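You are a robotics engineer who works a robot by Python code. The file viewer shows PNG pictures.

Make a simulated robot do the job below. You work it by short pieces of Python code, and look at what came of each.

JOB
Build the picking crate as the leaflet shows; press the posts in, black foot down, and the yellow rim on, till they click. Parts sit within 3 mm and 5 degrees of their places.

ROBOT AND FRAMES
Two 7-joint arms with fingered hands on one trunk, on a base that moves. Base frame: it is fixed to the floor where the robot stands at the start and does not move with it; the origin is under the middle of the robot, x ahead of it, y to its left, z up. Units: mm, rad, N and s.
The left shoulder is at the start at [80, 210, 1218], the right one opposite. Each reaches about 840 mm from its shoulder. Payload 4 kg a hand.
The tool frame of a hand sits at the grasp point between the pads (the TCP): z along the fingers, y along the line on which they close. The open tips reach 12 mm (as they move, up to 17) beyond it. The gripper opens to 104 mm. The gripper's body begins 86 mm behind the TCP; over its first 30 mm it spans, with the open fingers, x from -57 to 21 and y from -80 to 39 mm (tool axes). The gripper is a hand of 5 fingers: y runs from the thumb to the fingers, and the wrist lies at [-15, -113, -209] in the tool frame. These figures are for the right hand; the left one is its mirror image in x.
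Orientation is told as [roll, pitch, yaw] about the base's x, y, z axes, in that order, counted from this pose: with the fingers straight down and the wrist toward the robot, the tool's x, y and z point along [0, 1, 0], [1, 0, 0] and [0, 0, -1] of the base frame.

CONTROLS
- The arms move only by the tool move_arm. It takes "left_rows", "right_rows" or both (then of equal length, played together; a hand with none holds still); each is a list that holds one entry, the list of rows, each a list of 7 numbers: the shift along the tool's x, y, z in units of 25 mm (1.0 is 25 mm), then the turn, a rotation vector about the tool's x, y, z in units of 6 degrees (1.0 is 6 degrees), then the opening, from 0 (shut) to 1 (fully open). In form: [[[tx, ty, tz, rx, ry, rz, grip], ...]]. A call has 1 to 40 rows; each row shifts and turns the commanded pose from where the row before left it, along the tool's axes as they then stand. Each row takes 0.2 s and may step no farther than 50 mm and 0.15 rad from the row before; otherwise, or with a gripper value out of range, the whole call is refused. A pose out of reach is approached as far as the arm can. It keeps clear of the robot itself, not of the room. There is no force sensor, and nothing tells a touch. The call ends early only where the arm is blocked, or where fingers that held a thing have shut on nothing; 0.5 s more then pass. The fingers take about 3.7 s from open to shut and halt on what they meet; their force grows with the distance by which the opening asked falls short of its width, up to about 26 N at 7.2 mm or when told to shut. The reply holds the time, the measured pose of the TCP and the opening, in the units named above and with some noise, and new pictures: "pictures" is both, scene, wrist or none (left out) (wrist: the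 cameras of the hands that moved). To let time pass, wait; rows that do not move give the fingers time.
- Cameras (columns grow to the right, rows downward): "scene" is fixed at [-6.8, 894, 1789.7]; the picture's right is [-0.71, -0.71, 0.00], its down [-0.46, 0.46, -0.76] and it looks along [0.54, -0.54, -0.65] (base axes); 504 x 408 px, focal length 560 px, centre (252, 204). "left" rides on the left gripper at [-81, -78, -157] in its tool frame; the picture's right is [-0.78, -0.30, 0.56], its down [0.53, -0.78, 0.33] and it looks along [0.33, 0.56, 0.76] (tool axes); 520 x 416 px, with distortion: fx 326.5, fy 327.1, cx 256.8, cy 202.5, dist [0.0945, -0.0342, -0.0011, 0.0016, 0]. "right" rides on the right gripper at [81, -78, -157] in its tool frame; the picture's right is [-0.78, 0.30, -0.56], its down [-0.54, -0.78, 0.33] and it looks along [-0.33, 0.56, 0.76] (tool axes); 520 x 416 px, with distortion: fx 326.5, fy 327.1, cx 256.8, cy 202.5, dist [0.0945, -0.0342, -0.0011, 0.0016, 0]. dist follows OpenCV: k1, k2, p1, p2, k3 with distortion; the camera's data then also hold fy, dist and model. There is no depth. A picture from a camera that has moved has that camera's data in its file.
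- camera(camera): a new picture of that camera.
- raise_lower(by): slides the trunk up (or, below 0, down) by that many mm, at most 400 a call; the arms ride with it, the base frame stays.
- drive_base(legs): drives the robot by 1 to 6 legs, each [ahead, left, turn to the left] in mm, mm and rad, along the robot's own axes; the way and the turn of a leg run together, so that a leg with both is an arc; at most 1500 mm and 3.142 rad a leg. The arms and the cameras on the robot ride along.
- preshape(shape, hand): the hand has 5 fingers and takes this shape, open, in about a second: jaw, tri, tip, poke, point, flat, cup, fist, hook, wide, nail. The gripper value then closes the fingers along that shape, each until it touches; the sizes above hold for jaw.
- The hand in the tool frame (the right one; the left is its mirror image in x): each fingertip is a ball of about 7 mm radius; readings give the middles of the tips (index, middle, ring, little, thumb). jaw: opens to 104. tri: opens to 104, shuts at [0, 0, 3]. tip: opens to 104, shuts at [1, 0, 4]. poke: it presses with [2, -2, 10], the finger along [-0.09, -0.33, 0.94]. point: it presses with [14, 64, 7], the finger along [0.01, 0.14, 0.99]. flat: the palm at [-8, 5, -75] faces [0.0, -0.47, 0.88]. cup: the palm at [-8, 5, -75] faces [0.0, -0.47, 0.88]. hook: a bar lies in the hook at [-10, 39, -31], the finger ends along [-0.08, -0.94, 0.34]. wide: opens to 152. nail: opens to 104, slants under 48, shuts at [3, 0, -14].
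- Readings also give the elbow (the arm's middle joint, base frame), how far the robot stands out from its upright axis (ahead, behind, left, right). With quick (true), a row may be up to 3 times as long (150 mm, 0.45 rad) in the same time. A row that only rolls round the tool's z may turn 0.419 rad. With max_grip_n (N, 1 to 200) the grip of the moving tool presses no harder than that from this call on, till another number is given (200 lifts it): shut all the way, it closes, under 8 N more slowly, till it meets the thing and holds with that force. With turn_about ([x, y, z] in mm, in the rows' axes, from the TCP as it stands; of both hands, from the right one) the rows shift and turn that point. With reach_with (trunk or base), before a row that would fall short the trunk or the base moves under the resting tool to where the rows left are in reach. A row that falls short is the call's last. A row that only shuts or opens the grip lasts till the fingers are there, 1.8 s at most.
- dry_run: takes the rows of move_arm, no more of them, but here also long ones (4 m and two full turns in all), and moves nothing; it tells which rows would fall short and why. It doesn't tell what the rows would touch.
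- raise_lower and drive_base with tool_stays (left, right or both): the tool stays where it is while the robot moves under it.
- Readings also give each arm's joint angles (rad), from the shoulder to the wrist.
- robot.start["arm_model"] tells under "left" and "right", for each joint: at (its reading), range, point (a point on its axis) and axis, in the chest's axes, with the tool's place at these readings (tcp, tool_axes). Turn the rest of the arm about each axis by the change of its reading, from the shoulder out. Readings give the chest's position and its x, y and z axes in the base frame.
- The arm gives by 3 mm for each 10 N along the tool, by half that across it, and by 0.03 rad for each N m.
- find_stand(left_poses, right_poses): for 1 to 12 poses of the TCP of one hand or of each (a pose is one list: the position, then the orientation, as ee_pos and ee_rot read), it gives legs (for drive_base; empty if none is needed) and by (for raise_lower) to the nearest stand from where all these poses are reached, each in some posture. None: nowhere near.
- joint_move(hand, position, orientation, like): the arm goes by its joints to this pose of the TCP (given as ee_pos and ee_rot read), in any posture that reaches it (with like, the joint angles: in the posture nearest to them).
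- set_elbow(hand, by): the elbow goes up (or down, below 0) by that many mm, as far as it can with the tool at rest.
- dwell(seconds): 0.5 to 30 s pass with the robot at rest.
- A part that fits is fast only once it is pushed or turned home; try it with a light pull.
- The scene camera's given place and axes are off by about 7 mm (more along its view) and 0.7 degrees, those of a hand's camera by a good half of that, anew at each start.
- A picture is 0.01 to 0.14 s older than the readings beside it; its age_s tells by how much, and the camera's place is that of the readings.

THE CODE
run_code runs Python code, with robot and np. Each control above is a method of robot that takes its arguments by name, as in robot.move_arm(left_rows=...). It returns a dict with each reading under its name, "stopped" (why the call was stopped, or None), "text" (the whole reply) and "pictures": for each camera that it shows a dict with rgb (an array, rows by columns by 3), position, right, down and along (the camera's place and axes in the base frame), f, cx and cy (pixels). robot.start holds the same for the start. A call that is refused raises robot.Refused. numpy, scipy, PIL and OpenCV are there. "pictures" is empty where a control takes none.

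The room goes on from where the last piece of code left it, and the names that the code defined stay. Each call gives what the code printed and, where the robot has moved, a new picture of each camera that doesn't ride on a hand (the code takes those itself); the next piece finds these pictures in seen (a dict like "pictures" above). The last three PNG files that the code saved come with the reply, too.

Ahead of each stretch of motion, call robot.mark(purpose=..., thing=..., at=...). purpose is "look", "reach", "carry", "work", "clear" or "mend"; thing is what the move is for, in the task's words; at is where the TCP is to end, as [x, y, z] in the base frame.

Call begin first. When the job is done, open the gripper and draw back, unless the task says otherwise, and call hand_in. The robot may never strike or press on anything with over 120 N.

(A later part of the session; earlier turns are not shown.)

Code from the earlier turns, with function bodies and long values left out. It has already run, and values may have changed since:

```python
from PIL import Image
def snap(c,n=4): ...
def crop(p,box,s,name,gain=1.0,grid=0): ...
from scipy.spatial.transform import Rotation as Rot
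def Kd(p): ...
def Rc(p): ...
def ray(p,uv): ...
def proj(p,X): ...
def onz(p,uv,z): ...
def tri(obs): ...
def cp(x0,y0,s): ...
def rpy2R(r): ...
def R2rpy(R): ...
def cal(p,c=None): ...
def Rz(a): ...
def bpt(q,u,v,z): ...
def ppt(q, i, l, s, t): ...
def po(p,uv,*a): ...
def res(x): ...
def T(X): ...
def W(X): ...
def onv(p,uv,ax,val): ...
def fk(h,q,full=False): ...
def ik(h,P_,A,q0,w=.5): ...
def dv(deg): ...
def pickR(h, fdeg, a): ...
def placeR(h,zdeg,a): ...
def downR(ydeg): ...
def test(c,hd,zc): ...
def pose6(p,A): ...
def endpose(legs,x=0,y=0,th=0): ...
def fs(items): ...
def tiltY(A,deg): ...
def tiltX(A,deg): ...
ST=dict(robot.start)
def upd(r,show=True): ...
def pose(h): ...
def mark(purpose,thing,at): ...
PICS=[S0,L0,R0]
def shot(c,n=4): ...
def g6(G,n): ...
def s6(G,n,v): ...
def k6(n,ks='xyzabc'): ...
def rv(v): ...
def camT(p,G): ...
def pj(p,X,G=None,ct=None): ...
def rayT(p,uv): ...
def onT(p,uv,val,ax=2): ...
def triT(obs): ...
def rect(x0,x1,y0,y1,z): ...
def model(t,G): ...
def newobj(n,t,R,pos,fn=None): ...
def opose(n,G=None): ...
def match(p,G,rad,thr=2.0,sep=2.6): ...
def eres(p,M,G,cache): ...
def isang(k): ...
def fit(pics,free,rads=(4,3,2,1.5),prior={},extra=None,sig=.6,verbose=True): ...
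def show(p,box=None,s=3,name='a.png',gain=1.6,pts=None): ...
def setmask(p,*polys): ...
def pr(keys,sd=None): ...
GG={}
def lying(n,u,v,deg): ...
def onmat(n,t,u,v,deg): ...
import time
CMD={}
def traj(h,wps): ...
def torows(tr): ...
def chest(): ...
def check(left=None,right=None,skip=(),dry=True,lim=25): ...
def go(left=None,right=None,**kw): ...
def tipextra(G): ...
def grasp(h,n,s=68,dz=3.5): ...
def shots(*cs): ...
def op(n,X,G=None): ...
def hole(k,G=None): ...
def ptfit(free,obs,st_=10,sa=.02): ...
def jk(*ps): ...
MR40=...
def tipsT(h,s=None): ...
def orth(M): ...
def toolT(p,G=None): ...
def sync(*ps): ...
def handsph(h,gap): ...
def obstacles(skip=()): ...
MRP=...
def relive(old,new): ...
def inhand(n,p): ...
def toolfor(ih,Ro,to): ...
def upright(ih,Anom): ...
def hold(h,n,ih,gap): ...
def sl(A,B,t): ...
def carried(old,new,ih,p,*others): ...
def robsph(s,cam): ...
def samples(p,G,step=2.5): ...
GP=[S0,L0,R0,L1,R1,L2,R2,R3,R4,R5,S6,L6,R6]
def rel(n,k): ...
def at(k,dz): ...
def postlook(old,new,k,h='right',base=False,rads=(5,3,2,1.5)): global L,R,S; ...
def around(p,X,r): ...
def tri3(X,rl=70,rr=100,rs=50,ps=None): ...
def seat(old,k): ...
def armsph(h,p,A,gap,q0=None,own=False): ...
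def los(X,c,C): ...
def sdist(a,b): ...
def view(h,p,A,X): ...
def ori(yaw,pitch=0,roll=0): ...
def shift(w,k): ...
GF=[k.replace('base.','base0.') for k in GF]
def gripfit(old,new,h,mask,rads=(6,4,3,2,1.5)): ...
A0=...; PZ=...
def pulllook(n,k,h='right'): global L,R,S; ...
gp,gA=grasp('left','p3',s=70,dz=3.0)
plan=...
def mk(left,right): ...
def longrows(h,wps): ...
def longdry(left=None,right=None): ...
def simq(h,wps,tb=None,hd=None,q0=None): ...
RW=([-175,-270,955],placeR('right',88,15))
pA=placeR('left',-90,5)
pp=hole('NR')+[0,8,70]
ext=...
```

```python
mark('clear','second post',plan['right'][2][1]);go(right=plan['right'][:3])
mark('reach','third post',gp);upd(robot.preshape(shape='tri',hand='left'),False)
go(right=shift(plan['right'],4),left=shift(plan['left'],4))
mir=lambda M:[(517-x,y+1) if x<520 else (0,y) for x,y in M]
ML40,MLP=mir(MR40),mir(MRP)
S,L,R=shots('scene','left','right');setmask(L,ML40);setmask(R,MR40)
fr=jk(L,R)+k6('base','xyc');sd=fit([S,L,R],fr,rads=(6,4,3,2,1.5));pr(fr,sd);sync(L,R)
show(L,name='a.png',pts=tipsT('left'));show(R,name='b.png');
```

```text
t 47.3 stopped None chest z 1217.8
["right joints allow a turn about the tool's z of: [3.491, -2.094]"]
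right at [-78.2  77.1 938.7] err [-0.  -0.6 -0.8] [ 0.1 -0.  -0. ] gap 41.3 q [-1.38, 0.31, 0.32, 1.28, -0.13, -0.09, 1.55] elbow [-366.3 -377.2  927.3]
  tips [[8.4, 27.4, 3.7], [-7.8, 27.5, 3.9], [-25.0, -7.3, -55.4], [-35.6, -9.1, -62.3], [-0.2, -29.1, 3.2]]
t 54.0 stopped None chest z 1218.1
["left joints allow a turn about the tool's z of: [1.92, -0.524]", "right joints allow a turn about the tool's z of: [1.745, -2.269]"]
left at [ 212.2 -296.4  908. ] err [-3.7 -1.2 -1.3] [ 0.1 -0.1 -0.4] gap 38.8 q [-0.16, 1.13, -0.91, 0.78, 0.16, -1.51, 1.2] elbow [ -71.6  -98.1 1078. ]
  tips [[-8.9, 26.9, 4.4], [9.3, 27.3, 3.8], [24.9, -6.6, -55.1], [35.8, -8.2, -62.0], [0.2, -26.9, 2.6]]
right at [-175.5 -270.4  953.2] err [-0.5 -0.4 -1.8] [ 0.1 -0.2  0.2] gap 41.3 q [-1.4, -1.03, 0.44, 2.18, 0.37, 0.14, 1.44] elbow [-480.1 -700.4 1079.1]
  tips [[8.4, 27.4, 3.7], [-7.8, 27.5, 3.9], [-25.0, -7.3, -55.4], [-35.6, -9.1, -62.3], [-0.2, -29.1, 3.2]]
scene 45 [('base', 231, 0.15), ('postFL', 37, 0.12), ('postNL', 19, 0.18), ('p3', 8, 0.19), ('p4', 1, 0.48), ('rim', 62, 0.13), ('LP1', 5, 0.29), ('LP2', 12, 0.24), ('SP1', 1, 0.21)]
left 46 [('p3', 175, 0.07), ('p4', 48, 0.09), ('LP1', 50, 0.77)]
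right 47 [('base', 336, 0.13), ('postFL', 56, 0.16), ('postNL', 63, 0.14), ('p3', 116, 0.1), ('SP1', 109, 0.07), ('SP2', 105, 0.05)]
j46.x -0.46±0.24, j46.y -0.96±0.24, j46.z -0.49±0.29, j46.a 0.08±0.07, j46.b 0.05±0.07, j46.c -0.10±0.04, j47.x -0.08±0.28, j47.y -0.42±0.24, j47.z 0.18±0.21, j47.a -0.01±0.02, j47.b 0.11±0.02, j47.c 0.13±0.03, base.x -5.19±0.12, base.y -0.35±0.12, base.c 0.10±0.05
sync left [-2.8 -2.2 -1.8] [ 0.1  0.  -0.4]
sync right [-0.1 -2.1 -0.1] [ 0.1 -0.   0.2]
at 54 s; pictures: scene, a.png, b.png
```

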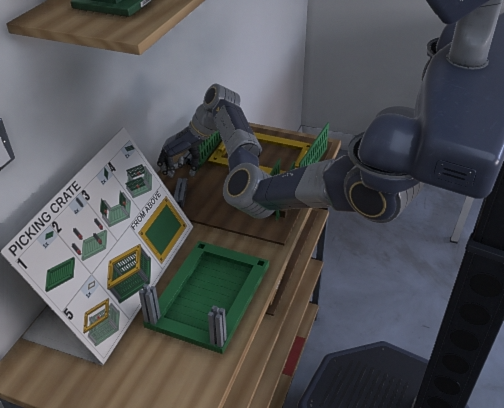

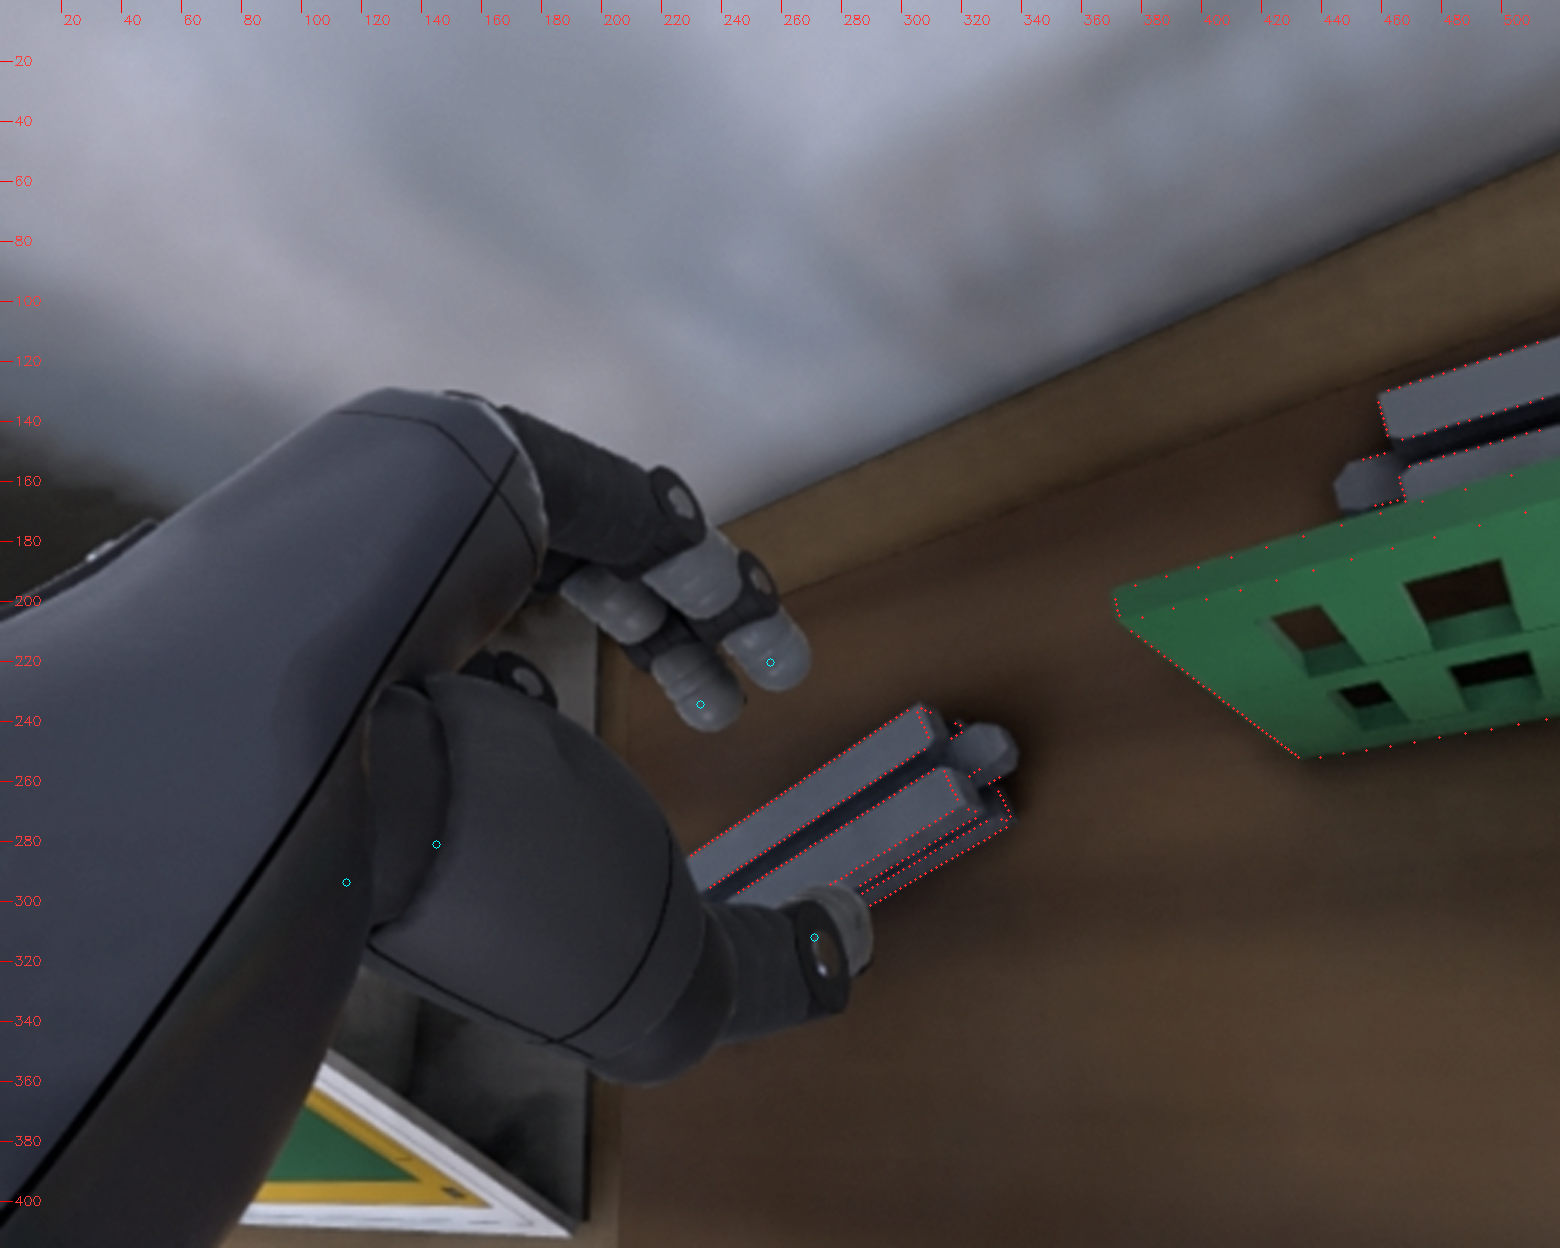

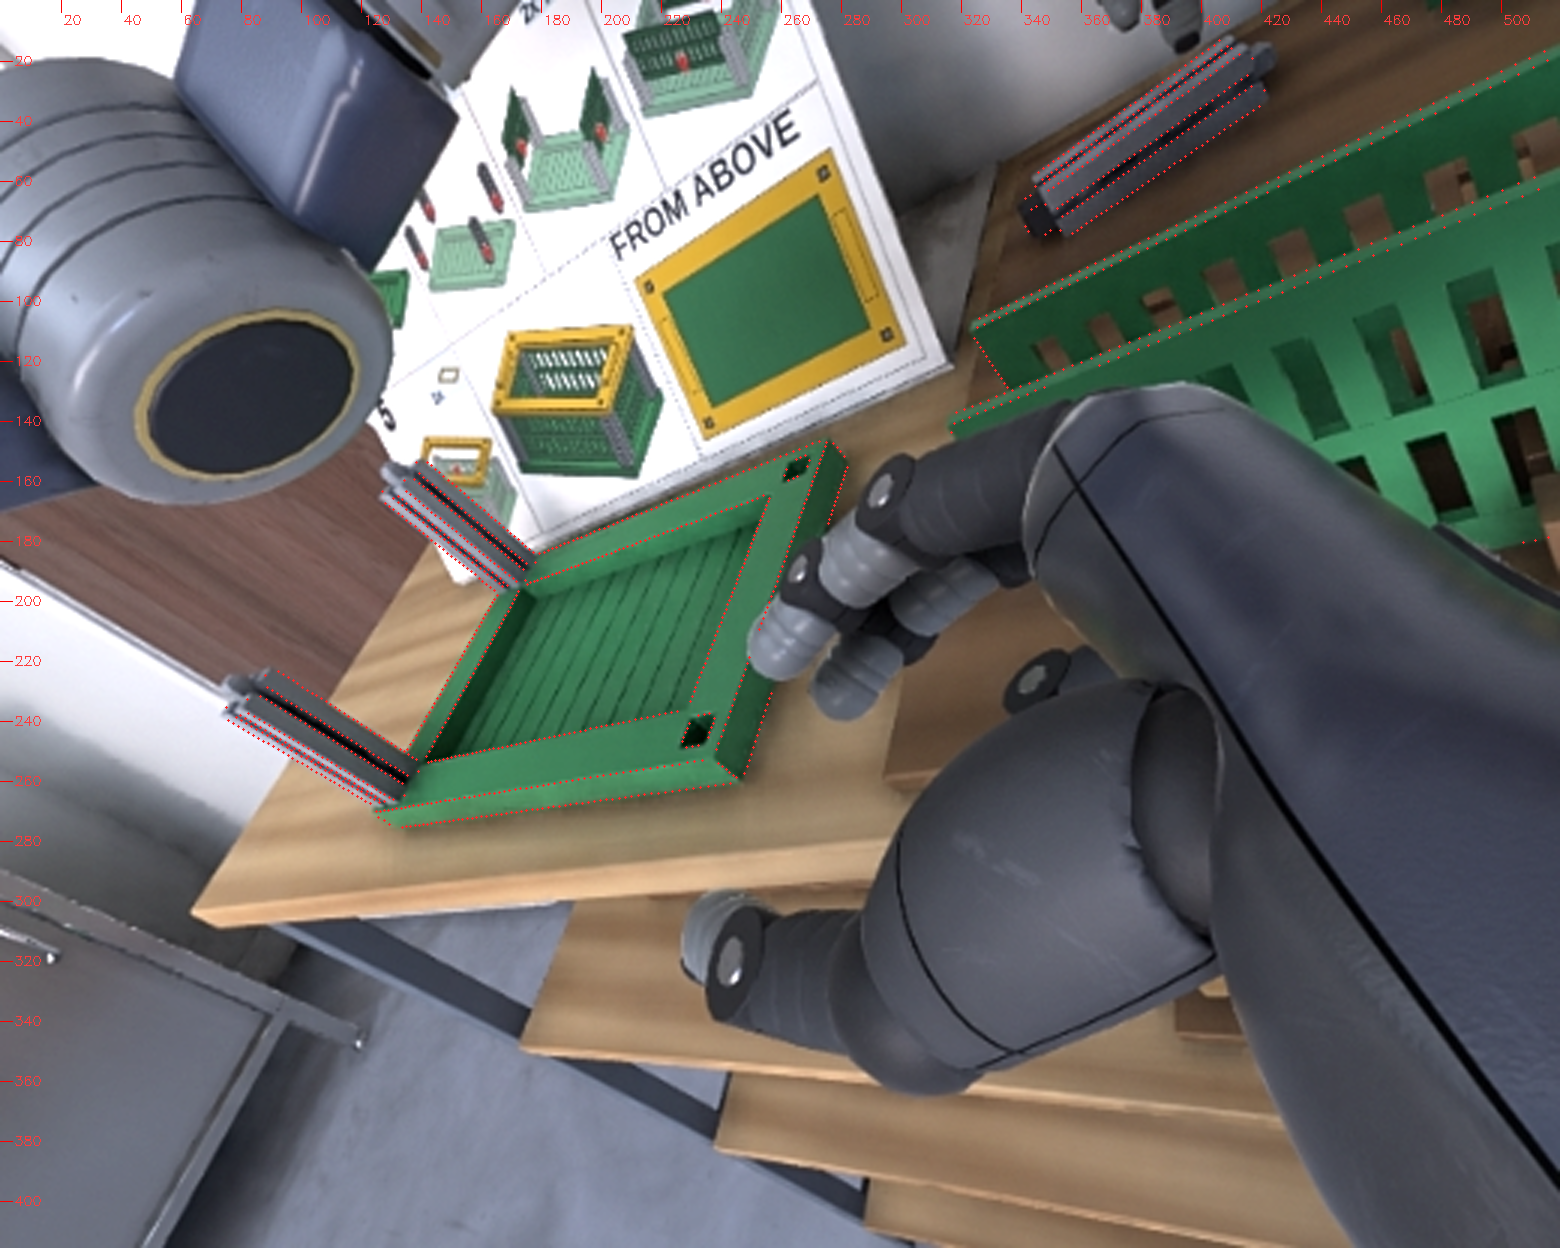

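```python
def freeze(pics,tag,pose6_=None):
    b='base'+tag;newobj(b,'base',np.eye(3),[0,0,0]);s6(GG,b,g6(GG,'base') if pose6_ is None else pose6_);mp={'base':b}
    for k in('FL','FR','NL','NR'):
        def fn(G,k=k): return opose(b,G)[0],op(b,[G['hu']*(1 if k[0]=='F' else -1),G['hv']*(1 if k[1]=='L' else -1),0],G)
        newobj('post'+k+tag,'post',np.eye(3),None,fn);mp['post'+k]='post'+k+tag
    for q in pics:q['objs']=[mp.get(o,o) for o in q['objs']]
    return k6(b,'xyc')
GF+=freeze(PICS[26:33],'1')+k6('p2c')+k6('p2b')+freeze([S,L,R],'2')+k6('p4','xyc')+['lpl','LP1.b','SP1.b','SP2.b']
GP+=PICS[26:33]+[S,L,R];GF=list(dict.fromkeys(GF));GG['LP2.y']=-513
t0=time.time();sd=fit(GP,GF+jk(*GP),rads=(3,2,1.5),verbose=False);print(time.time()-t0);pr([k for k in GF if k[:2] not in('p1','p2')],sd);s6(GG,'base',g6(GG,'base2'));sync(L,R)
gp,gA=grasp('left','p3',s=70,dz=3.0)
plan=dict(left=[(2,gp+[0,0,18],gA,.37),(5,gp,gA,.36),(6,gp,gA,0)])
check(**plan,dry=False)
go(**plan,max_grip_n=12)
L,IH=gripfit('p3','p3b','left',MLP)
show(L,(130,130,390,370),5,name='b.png');
```

```text
10.450557231903076
scene.x 3.45±1.19, scene.y -4.24±0.99, scene.z 8.41±1.27, scene.a -0.09±0.04, scene.b -0.16±0.05, scene.c 0.51±0.05, left.x 0.94±0.47, left.y 0.63±0.41, left.z 5.08±0.51, left.a 0.18±0.05, left.b 0.23±0.05, left.c -0.51±0.04, right.x -3.21±0.27, right.y 1.75±0.26, right.z 6.19±0.34, right.a -0.32±0.04, right.b -0.19±0.04, right.c -0.09±0.04, base0.x -3.92±0.32, base0.y -1.56±0.29, base0.z 858.15±0.17, base0.c -0.09±0.05, p3.x 207.78±0.32, p3.y -272.80±0.29, p3.c 110.03±0.06, rim.x 75.28±0.38, rim.y -522.10±0.44, rim.c 91.27±0.06, LP1.x 220.65±0.39, LP1.y -483.75±0.46, LP1.c 1.33±0.06, LP2.x -78.85±0.40, LP2.y -512.86±1.89, LP2.c -3.61±0.17, SP1.x -18.23±0.30, SP1.y -342.10±0.31, SP1.c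 1.28±0.06, SP2.x -58.29±0.30, SP2.y -342.98±0.32, SP2.c 1.23±0.06, pw 12.05±0.02, pL 91.27±0.11, pg 2.47±0.01, pf 7.05±0.06, pfl 11.96±0.07, pc 4.58±0.04, hu 74.91±0.07, hv 114.95±0.11, bm 14.82±0.04, bmi 12.07±0.04, bh 7.28±0.04, bd 17.29±0.06, rm 15.26±0.12, rmi 11.69±0.11, rh 5.09±0.27, rd 11.36±0.15, spl 68.49±0.13, ph 89.95±0.13, pd 2.03±0.01, zm 849.37±0.16, pcl 8.00±15.00, base1.x -4.67±0.33, base1.y -0.62±0.32, base1.c -0.08±0.06, base2.x -4.96±0.34, base2.y -0.38±0.32, base2.c 0.07±0.06, p4.x 256.76±0.40, p4.y -448.92±0.42, p4.c -91.57±0.13, lpl 108.63±0.26, LP1.b 0.00±0.07, SP1.b -0.03±0.06, SP2.b 0.00±0.04
sync left [-0.5  0.4  0.6] [-0.1 -0.1  0. ]
sync right [0.1 0.3 0. ] [ 0.  -0.1 -0.1]
left ikerr 0.0 reach 553 q [-0.2  1.1 -0.9  0.7  0.1 -1.4  1.2] elbow [ -78.  -103.6 1069.3] {'p3': (-8.0, 'thumb', 6), 'mat': (3.5, 'finger', 5), 'table': (9.4, 'finger', 5)}
arms (129, 'arm', 'finger', 6)
t 56.8 stopped None chest z 1218.1
["left joints allow a turn about the tool's z of: [1.745, -0.349]"]
left at [ 218.  -295.2  864.9] err [1.9 0.5 0.5] [0.  0.1 0.1] gap 17.6 q [-0.19, 1.09, -0.91, 0.68, 0.13, -1.4, 1.24] elbow [ -77.4 -101.7 1067.7]
  tips [[-9.1, 15.1, 4.4], [9.4, 16.6, 3.5], [24.8, -7.2, -59.5], [36.1, -8.1, -66.6], [0.3, -17.9, 2.8]]
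left 48 [('p4', 17, 0.06), ('LP1', 60, 0.05)]
left 48 [('p3b', 94, 0.07), ('p4', 17, 0.07), ('LP1', 60, 0.04)]
p3b.x 193.35±0.69, p3b.y -229.39±0.47, p3b.z 862.50±1.15, p3b.a -0.22±0.58, p3b.b 2.16±0.40, p3b.c -1.25±0.42, j48.x -0.81±0.15, j48.y 0.77±0.18, j48.z -0.85±0.19, j48.a 0.03±0.07, j48.b 0.02±0.04, j48.c 0.06±0.07
sync left [0.3 0.8 0.7] [ 0.  -0.1  0.1]
inhand origin [69.   0.9  8.7] at70 [-0.8 -0.8  3.2] axes [[-27.0, 999.0, 36.0], [77.0, 38.0, -996.0], [-997.0, -24.0, -78.0]]
at 57 s; pictures: scene, b.png
```

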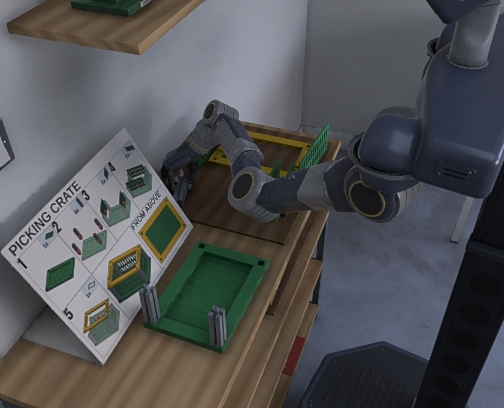

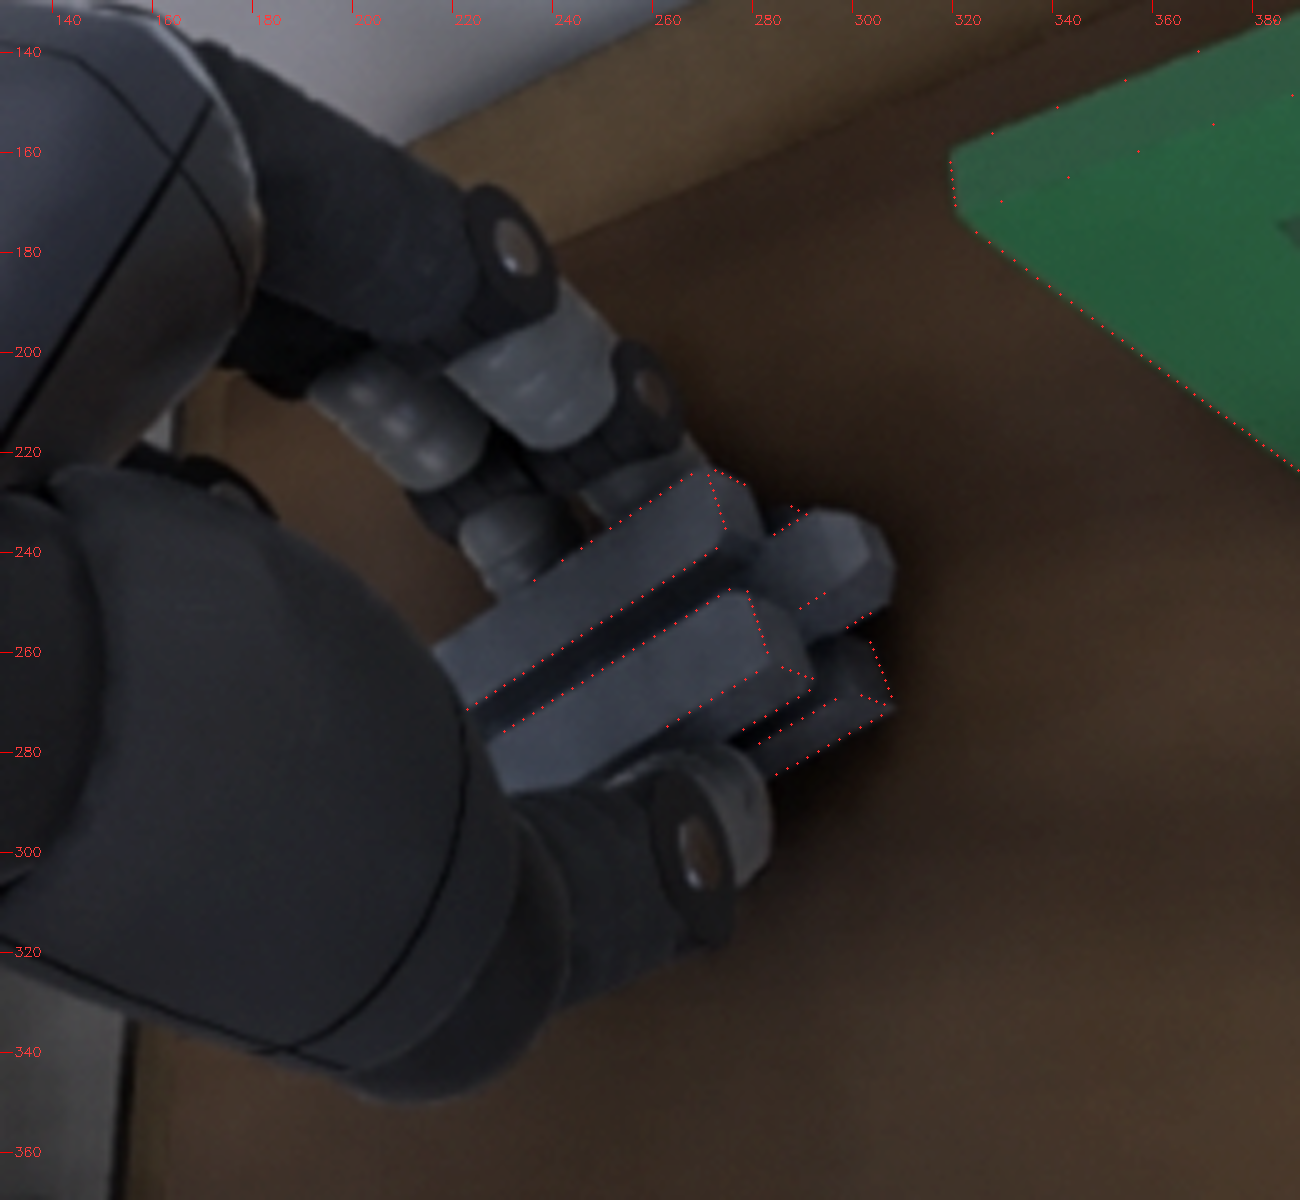

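```python
hold('left','p3b',IH,19)
Ro=upright(IH,placeR('left',-90,5));hp,hA=at('NR',22)
p0,A0,_=CMD['left']
plan=dict(left=[(2,p0+[-3,0,30],A0,0),(5,p0+[-40,8,110],sl(A0,hA,.14),0),(13,[-25,-170,1035],sl(A0,hA,.62),0),(19,hp+[2,-4,18],hA,0),(21,hp,hA,0)])
check(**plan,skip=['p3b'],lim=60)
```

```text
left ikerr 0.0 reach 553 q [ 1.  -0.3 -0.1  1.9  1.5 -1.7 -0.1] elbow [-406.2 -126.2  942.5] {'table*': (3.2, 'held', 0), 'table': (10.2, 'finger', 0), 'mat*': (-2.7, 'held', 0), 'mat': (4.3, 'finger', 0), 'leaflet*': (31.2, 'held', 4), 'leaflet': (40.6, 'finger', 5), 'LP1*': (45.5, 'held', 0), 'LP1': (48.8, 'thumb', 0), 'postNL': (41.6, 'arm', 9), 'base*': (7.0, 'held', 21), 'base': (38.4, 'finger', 21)}
arms (128, 'arm', 'finger', 0)
every row is in reach
left fingertips at the last pose, as now bent (base frame): [[630.0, 253.0, 958.0], [630.0, 254.0, 940.0], [581.0, 303.0, 930.0], [577.0, 309.0, 919.0], [599.0, 240.0, 950.0]]
at 57 s; pictures: scene
```

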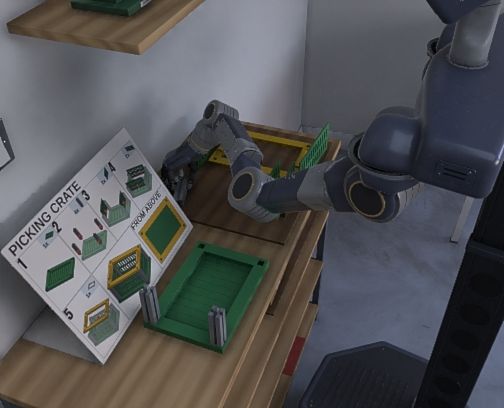

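```python
plan=dict(left=[(2,p0+[-3,0,35],A0,0),(5,p0+[-40,0,135],sl(A0,hA,.12),0),(13,[-50,-215,1060],sl(A0,hA,.58),0),(19,hp+[-2,-8,22],hA,0),(21,hp,hA,0)])
check(**plan,skip=['p3b'],lim=60)
mark('carry','third post',at('NR',0)[0]);go(**plan)
MASK={'left':MLP,'right':MR40}
postlook('p3b','p3c','NR','left');tri3(hole('NR')+[0,0,55],rl=70,rr=120,ps=(R,S,L))
```

```text
left ikerr 0.0 reach 553 q [ 1.  -0.3 -0.1  1.9  1.5 -1.7 -0.1] elbow [-405.5 -126.9  942.5] {'table*': (3.2, 'held', 0), 'table': (10.2, 'finger', 0), 'mat*': (-2.7, 'held', 0), 'mat': (4.3, 'finger', 0), 'leaflet*': (34.4, 'held', 3), 'leaflet': (49.0, 'finger', 4), 'LP1*': (45.5, 'held', 0), 'LP1': (48.8, 'thumb', 0), 'postNL': (38.7, 'arm', 10), 'base*': (7.0, 'held', 21), 'base': (38.4, 'finger', 21)}
arms (107, 'held', 'finger', 13)
every row is in reach
left fingertips at the last pose, as now bent (base frame): [[630.0, 252.0, 958.0], [630.0, 254.0, 940.0], [582.0, 303.0, 930.0], [578.0, 309.0, 919.0], [599.0, 240.0, 950.0]]
t 61.5 stopped None chest z 1218.0
["left joints allow a turn about the tool's z of: [1.222, -1.047]"]
left at [ -78.2 -110.6  949. ] err [ 0.9  1.5 -0.5] [-0.   0.2 -0. ] gap 17.5 q [1.07, -0.35, -0.11, 1.89, 1.45, -1.71, -0.06] elbow [-402.1 -126.4  943.8]
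  tips [[-9.1, 15.1, 4.4], [8.9, 15.4, 4.8], [25.4, -4.6, -66.1], [36.9, -4.7, -70.3], [0.3, -17.9, 2.8]]
right 51 [('base', 243, 0.11), ('postFL', 21, 0.18), ('p3c', 160, 0.06), ('SP1', 109, 0.06), ('SP2', 102, 0.06)]
left 50 [('base', 30, 0.22), ('p3c', 103, 0.09), ('rim', 173, 0.2), ('LP1', 20, 0.08), ('LP2', 68, 0.24), ('SP1', 35, 0.11), ('SP2', 105, 0.13)]
scene 49 [('base', 200, 0.14), ('postFL', 37, 0.09), ('postNL', 19, 0.14), ('p3c', 14, 0.13), ('rim', 159, 0.15), ('LP1', 20, 0.08), ('LP2', 27, 0.1), ('SP1', 14, 0.14), ('SP2', 15, 0.17)]
p3c.x -81.48±0.19, p3c.y -114.66±0.30, p3c.z 880.33±0.19, p3c.a 1.06±0.20, p3c.b 0.71±0.13, p3c.c -0.33±0.29, j51.x -0.10±0.31, j51.y -0.07±0.28, j51.z -0.03±0.26, j51.a -0.03±0.03, j51.b 0.02±0.04, j51.c 0.07±0.04, j50.x -2.12±0.25, j50.y -1.59±0.38, j50.z -0.90±0.26, j50.a 0.03±0.02, j50.b -0.02±0.04, j50.c -0.03±0.03
p3c shoulder rel hole [-1.75, 0.77, 22.24] tip [-1.96, 0.97, 10.24] lean(u,v) [1.02, -0.92] yaw -0.2
inhand origin [69.2 -0.3  7.3] at70 [-0.6 -1.2  3.1] axes [[-15.0, 999.0, 42.0], [59.0, 43.0, -997.0], [-998.0, -12.0, -60.0]]
at 61 s; pictures: scene, a.png, b.png
```

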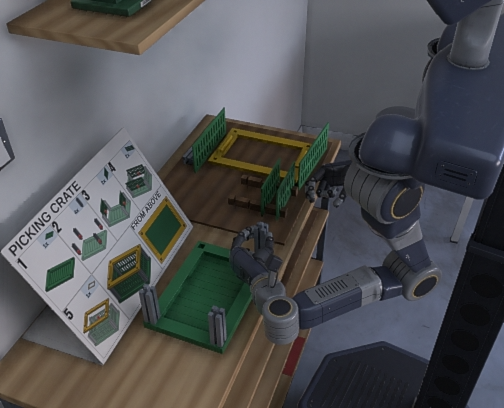

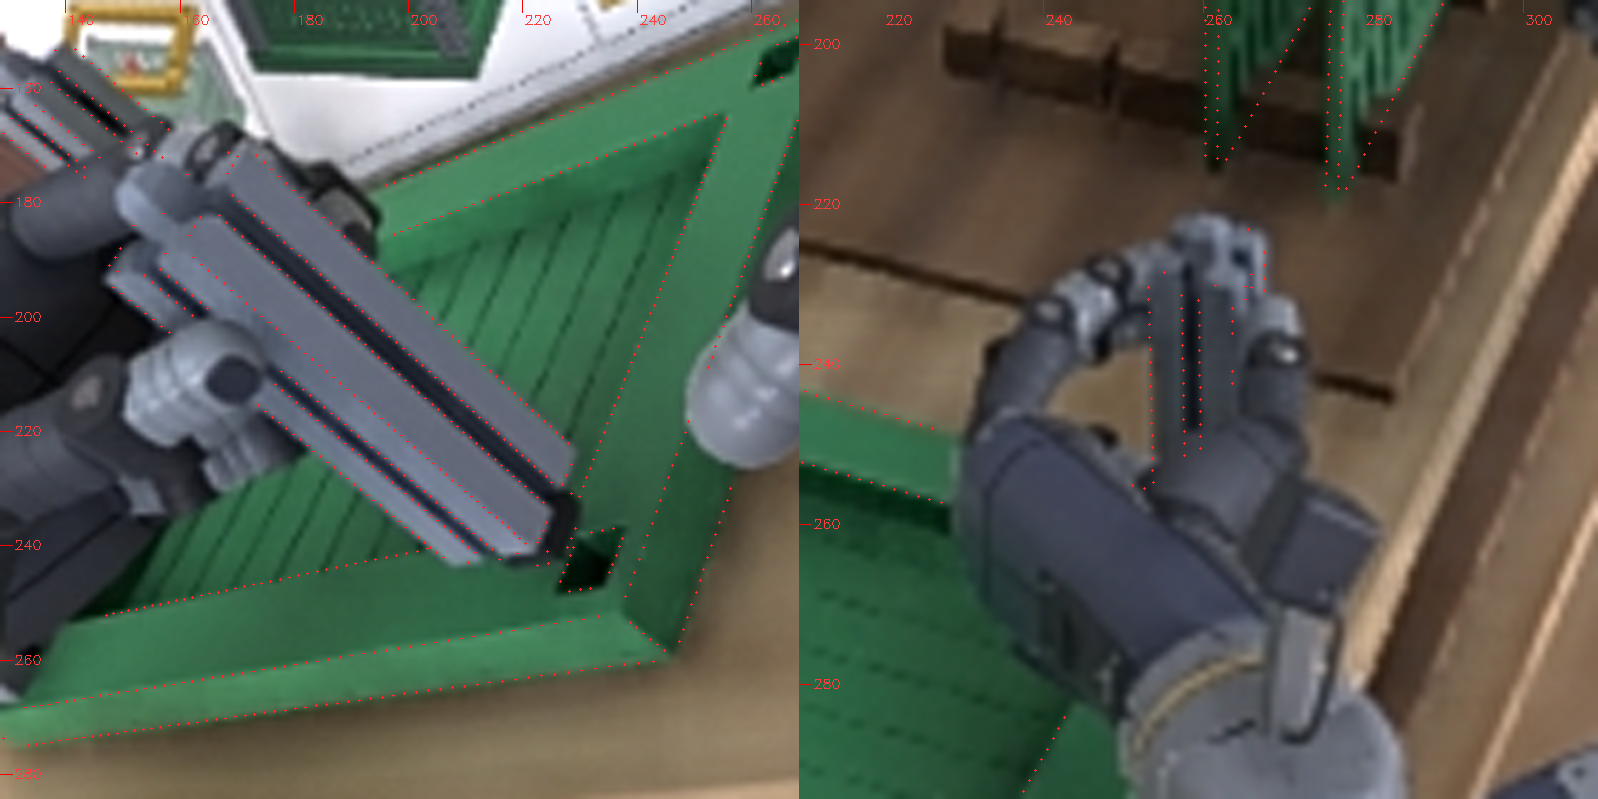

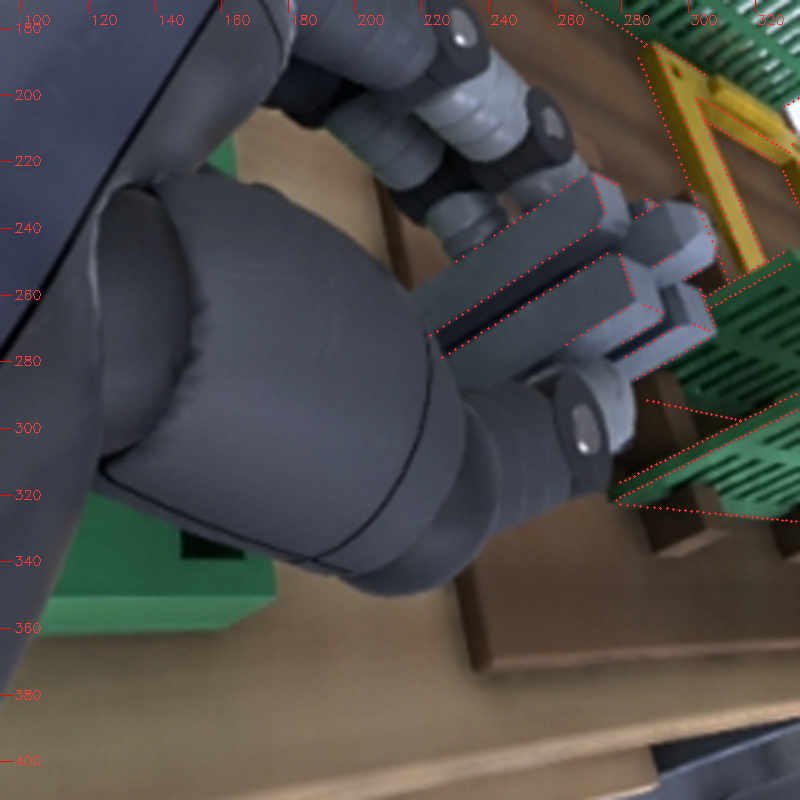

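```python
HOV3=[S,L,R]
IH=inhand('p3c',L);sync(L);Ro=upright(IH,placeR('left',-90,5));hold('left','p3c',IH,19)
plan=dict(left=[(2,*at('NR',16),0),(4,*at('NR',10),0),(7,*at('NR',-1),0)])
check(**plan,skip=['p3c'],dry=False)
mark('work','third post',at('NR',0)[0]);go(**plan)
postlook('p3c','p3d','NR','left');dz=(opose('p3d')[1]-hole('NR'))[2];Sq,Rq=S,R
if dz<2.5:
    p0,A0,_=CMD['left'];PZ=p0+[0,0,1]
    go(left=[(3,PZ-[0,0,7],A0,0)],max_grip_n=22);IH=inhand('p3d',L)
    postlook('p3d','p3e','NR','left')
tri3(hole('NR')+[0,0,45],rl=70,rr=120,ps=(R,S,L))
```

```text
inhand origin [69.2 -0.3  7.3] at70 [-0.6 -1.2  3.1] axes [[-15.0, 999.0, 42.0], [59.0, 43.0, -997.0], [-998.0, -12.0, -60.0]]
sync left [-0.2 -0.5  0.3] [-0.1  0.3  0.1]
left ikerr 0.0 reach 345 q [ 0.9 -0.3  0.   1.8  1.5 -1.6 -0.2] elbow [-419.  -114.6  942.3] {'table*': (-1.4, 'held', 7), 'base*': (-15.0, 'held', 7), 'base': (14.8, 'finger', 7)}
arms (144, 'held', 'finger', 0)
t 63.1 stopped None chest z 1218.1
["left joints allow a turn about the tool's z of: [1.222, -1.222]"]
left at [ -80.2 -111.1  928.1] err [-1.5  1.2  1.5] [ 0.3  0.  -0.3] gap 17.7 q [1.07, -0.35, -0.1, 1.8, 1.46, -1.71, -0.15] elbow [-402.1 -126.4  943.8]
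  tips [[-9.1, 15.1, 4.4], [8.9, 15.4, 4.8], [25.4, -4.6, -66.1], [36.9, -4.7, -70.3], [0.3, -17.9, 2.8]]
right 54 [('base', 196, 0.11), ('postFL', 41, 0.1), ('postNL', 14, 0.21), ('p3d', 137, 0.06), ('SP1', 109, 0.07), ('SP2', 102, 0.06)]
left 53 [('base', 36, 0.22), ('p3d', 107, 0.1), ('rim', 144, 0.18), ('LP1', 20, 0.17), ('LP2', 66, 0.27), ('SP1', 48, 0.14), ('SP2', 91, 0.12)]
scene 52 [('base', 206, 0.12), ('postFL', 34, 0.09), ('postNL', 19, 0.14), ('p3d', 13, 0.17), ('rim', 158, 0.15), ('LP1', 20, 0.1), ('LP2', 27, 0.1), ('SP1', 14, 0.15), ('SP2', 15, 0.19)]
p3d.x -80.33±0.20, p3d.y -115.16±0.33, p3d.z 859.42±0.21, p3d.a -0.29±0.21, p3d.b -0.44±0.14, p3d.c 0.04±0.30, j54.x -0.03±0.30, j54.y 0.04±0.26, j54.z 0.06±0.27, j54.a -0.03±0.03, j54.b 0.03±0.05, j54.c 0.07±0.03, j53.x -0.94±0.25, j53.y -1.27±0.37, j53.z 0.06±0.27, j53.a -0.10±0.02, j53.b -0.01±0.05, j53.c -0.06±0.03
p3d shoulder rel hole [-0.6, 0.26, 1.33] tip [-0.54, 0.26, -10.67] lean(u,v) [-0.27, 0.01] yaw -0.11
inhand origin [68.8  0.4  7.6] at70 [-1.1 -1.   3.1] axes [[-22.0, 999.0, 40.0], [63.0, 42.0, -997.0], [-998.0, -20.0, -64.0]]
t 63.9 stopped None chest z 1217.4
["left joints allow a turn about the tool's z of: [1.222, -1.222]"]
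left at [ -79.8 -110.2  926.6] err [-1.1  2.1  6. ] [ 0.1 -0.4 -0.3] gap 16.2 q [1.06, -0.35, -0.1, 1.78, 1.47, -1.71, -0.17] elbow [-403.9 -125.7  946.2]
  tips [[-9.1, 15.1, 4.4], [6.7, 15.9, 3.9], [25.4, -4.6, -66.1], [37.2, -4.8, -70.0], [-1.8, -17.4, 2.6]]
inhand origin [68.8  0.4  7.6] at70 [-1.1 -1.   3.1] axes [[-22.0, 999.0, 40.0], [63.0, 42.0, -997.0], [-998.0, -20.0, -64.0]]
right 57 [('base', 196, 0.1), ('postFL', 42, 0.14), ('postNL', 17, 0.13), ('p3e', 139, 0.07), ('SP1', 109, 0.07), ('SP2', 102, 0.04)]
left 56 [('base', 37, 0.25), ('p3e', 105, 0.07), ('rim', 145, 0.18), ('LP1', 20, 0.1), ('LP2', 67, 0.25), ('SP1', 46, 0.13), ('SP2', 89, 0.14)]
scene 55 [('base', 207, 0.16), ('postFL', 35, 0.15), ('postNL', 19, 0.15), ('p3e', 14, 0.19), ('rim', 158, 0.15), ('LP1', 20, 0.08), ('LP2', 27, 0.08), ('SP1', 14, 0.14), ('SP2', 15, 0.19)]
p3e.x -80.20±0.20, p3e.y -115.49±0.32, p3e.z 858.29±0.20, p3e.a 0.22±0.20, p3e.b 0.94±0.14, p3e.c 0.05±0.29, j57.x 0.12±0.30, j57.y 0.16±0.26, j57.z 0.07±0.26, j57.a 0.01±0.03, j57.b 0.03±0.04, j57.c 0.07±0.03, j56.x -1.05±0.25, j56.y -0.77±0.37, j56.z -0.61±0.26, j56.a 0.15±0.02, j56.b 0.10±0.05, j56.c 0.10±0.03
p3e shoulder rel hole [-0.46, -0.06, 0.2] tip [-0.47, -0.08, -11.8] lean(u,v) [0.02, 0.06] yaw -0.2
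inhand origin [67.1 -0.6  7.1] at70 [-2.8 -0.9  2.7] axes [[-8.0, 999.0, 42.0], [62.0, 42.0, -997.0], [-998.0, -5.0, -62.0]]
at 64 s; pictures: scene, a.png, b.png
```

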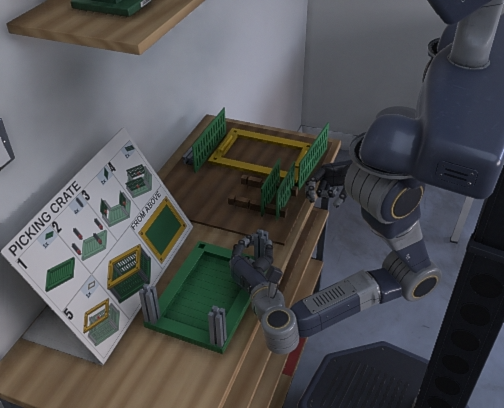

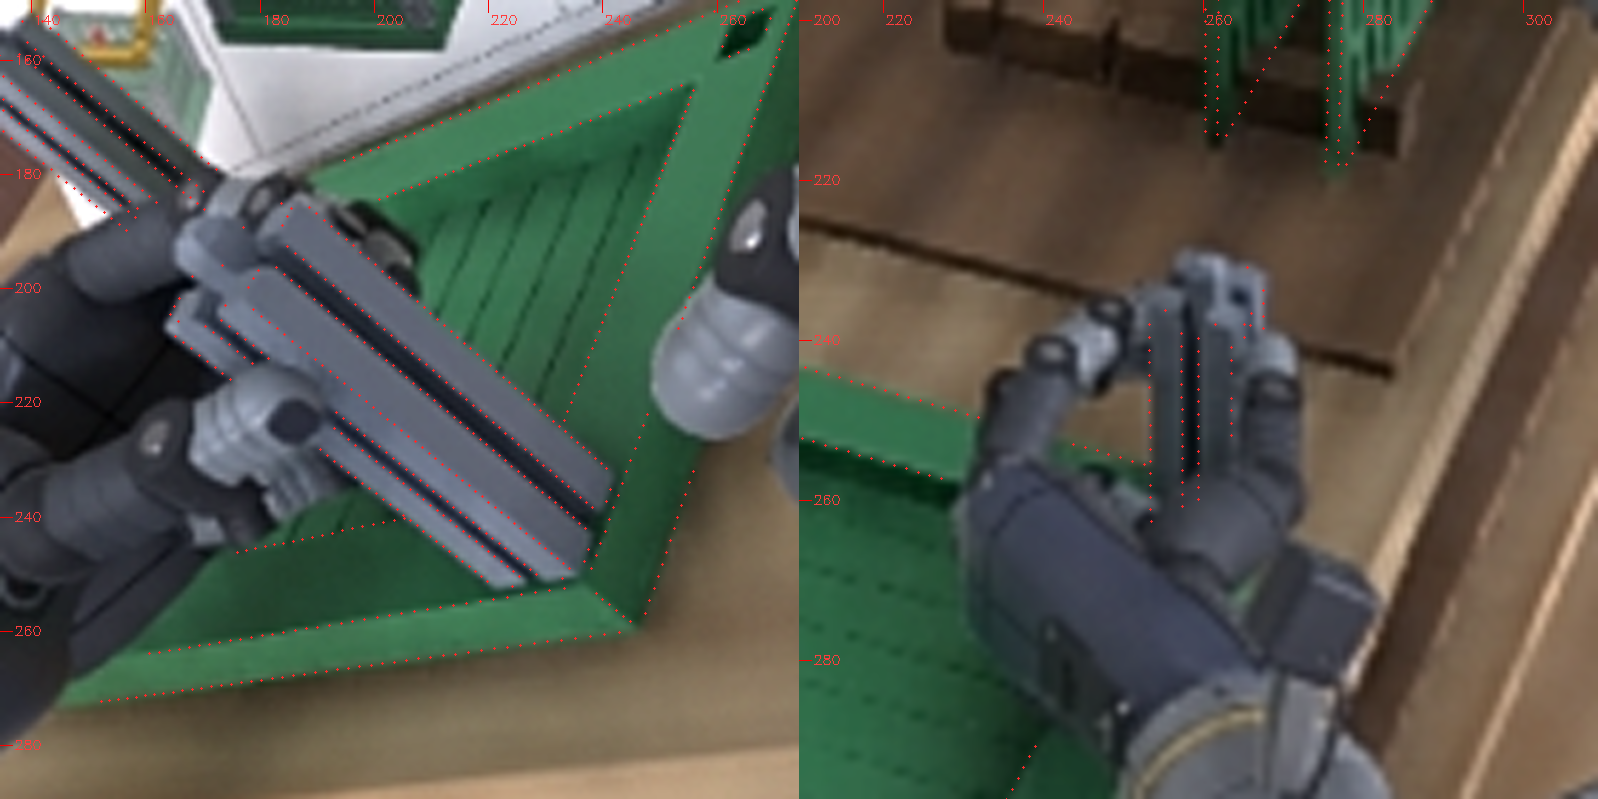

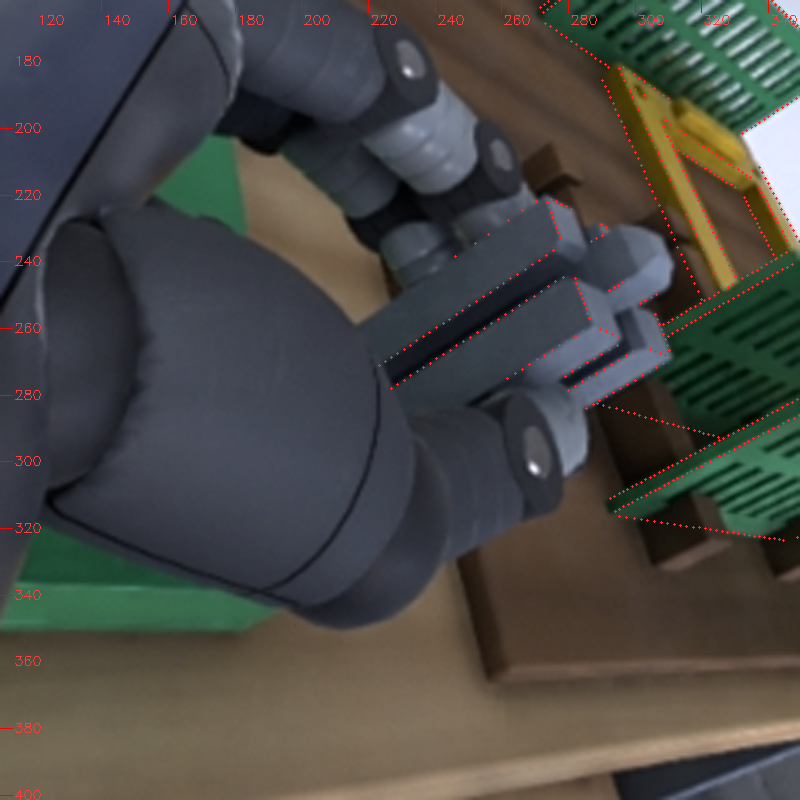

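```python
IH=inhand('p3e',L)
go(left=[(2,PZ+[0,0,3],A0,0)],max_grip_n=12)
pulllook('p3e','NR','left')
def cmp4(a,b,c,d,X,r1=25,r2=35):
    ims=[crop(p,around(q,X,r),400/r,'a.png',1.6)[:799,:799] for p,q,r in((a,a,r1),(b,a,r1),(c,c,r2),(d,c,r2))]
    Image.fromarray(np.vstack([np.hstack(ims[:2]),np.hstack(ims[2:])])).resize((1200,1200)).save('a.png')
cmp4(Sq,S,Rq,R,hole('NR'))
```

```text
inhand origin [67.1 -0.6  7.1] at70 [-2.8 -0.9  2.7] axes [[-8.0, 999.0, 42.0], [62.0, 42.0, -997.0], [-998.0, -5.0, -62.0]]
t 64.7 stopped None chest z 1217.3
["left joints allow a turn about the tool's z of: [1.222, -1.222]"]
left at [ -78.5 -110.7  931. ] err [0.3 1.5 0.4] [ 0.2  0.  -0.3] gap 16.7 q [1.06, -0.35, -0.1, 1.82, 1.46, -1.71, -0.14] elbow [-402.4 -127.7  942.6]
  tips [[-8.4, 13.6, 4.0], [8.8, 15.4, 3.5], [25.4, -4.6, -66.1], [37.2, -4.8, -70.0], [-0.3, -17.6, 2.6]]
right 60 [('base', 207, 0.09), ('postFL', 38, 0.13), ('postNL', 12, 0.19), ('tp', 136, 0.08), ('SP1', 109, 0.08), ('SP2', 93, 0.06)]
left 59 [('base', 35, 0.26), ('tp', 110, 0.1), ('p4', 2, 0.86), ('rim', 148, 0.15), ('LP1', 20, 0.15), ('LP2', 63, 0.28), ('SP1', 44, 0.14), ('SP2', 94, 0.1)]
scene 58 [('base', 205, 0.11), ('postFL', 38, 0.12), ('postNL', 19, 0.07), ('tp', 14, 0.18), ('p4', 6, 0.21), ('rim', 161, 0.14), ('LP1', 20, 0.12), ('LP2', 27, 0.09), ('SP1', 14, 0.14), ('SP2', 15, 0.18)]
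tp.x -81.11±0.22, tp.y -116.25±0.36, tp.z 861.20±0.25, tp.a -0.89±0.21, tp.b -0.32±0.14, tp.c 0.09±0.30, base.x -6.17±0.16, base.y -1.59±0.22, base.z 859.69±0.24, base.a -0.62±0.08, base.b -0.00±0.08, base.c -0.02±0.06, j59.x -1.20±0.25, j59.y -1.68±0.37, j59.z -0.64±0.31, j59.a -0.03±0.03, j59.b 0.12±0.05, j59.c 0.03±0.03, j60.x -0.03±0.35, j60.y 0.25±0.31, j60.z -1.41±0.32, j60.a 0.01±0.05, j60.b 0.07±0.05, j60.c 0.04±0.04
base corner moved [-1.4 -1.1  2.8] post rel corner [0.  0.3 0.3]
tp shoulder rel hole [0.02, 0.26, 0.27] tip [0.01, 0.23, -11.73] lean(u,v) [0.04, 0.12] yaw -0.1
at 65 s; pictures: scene, a.png
```

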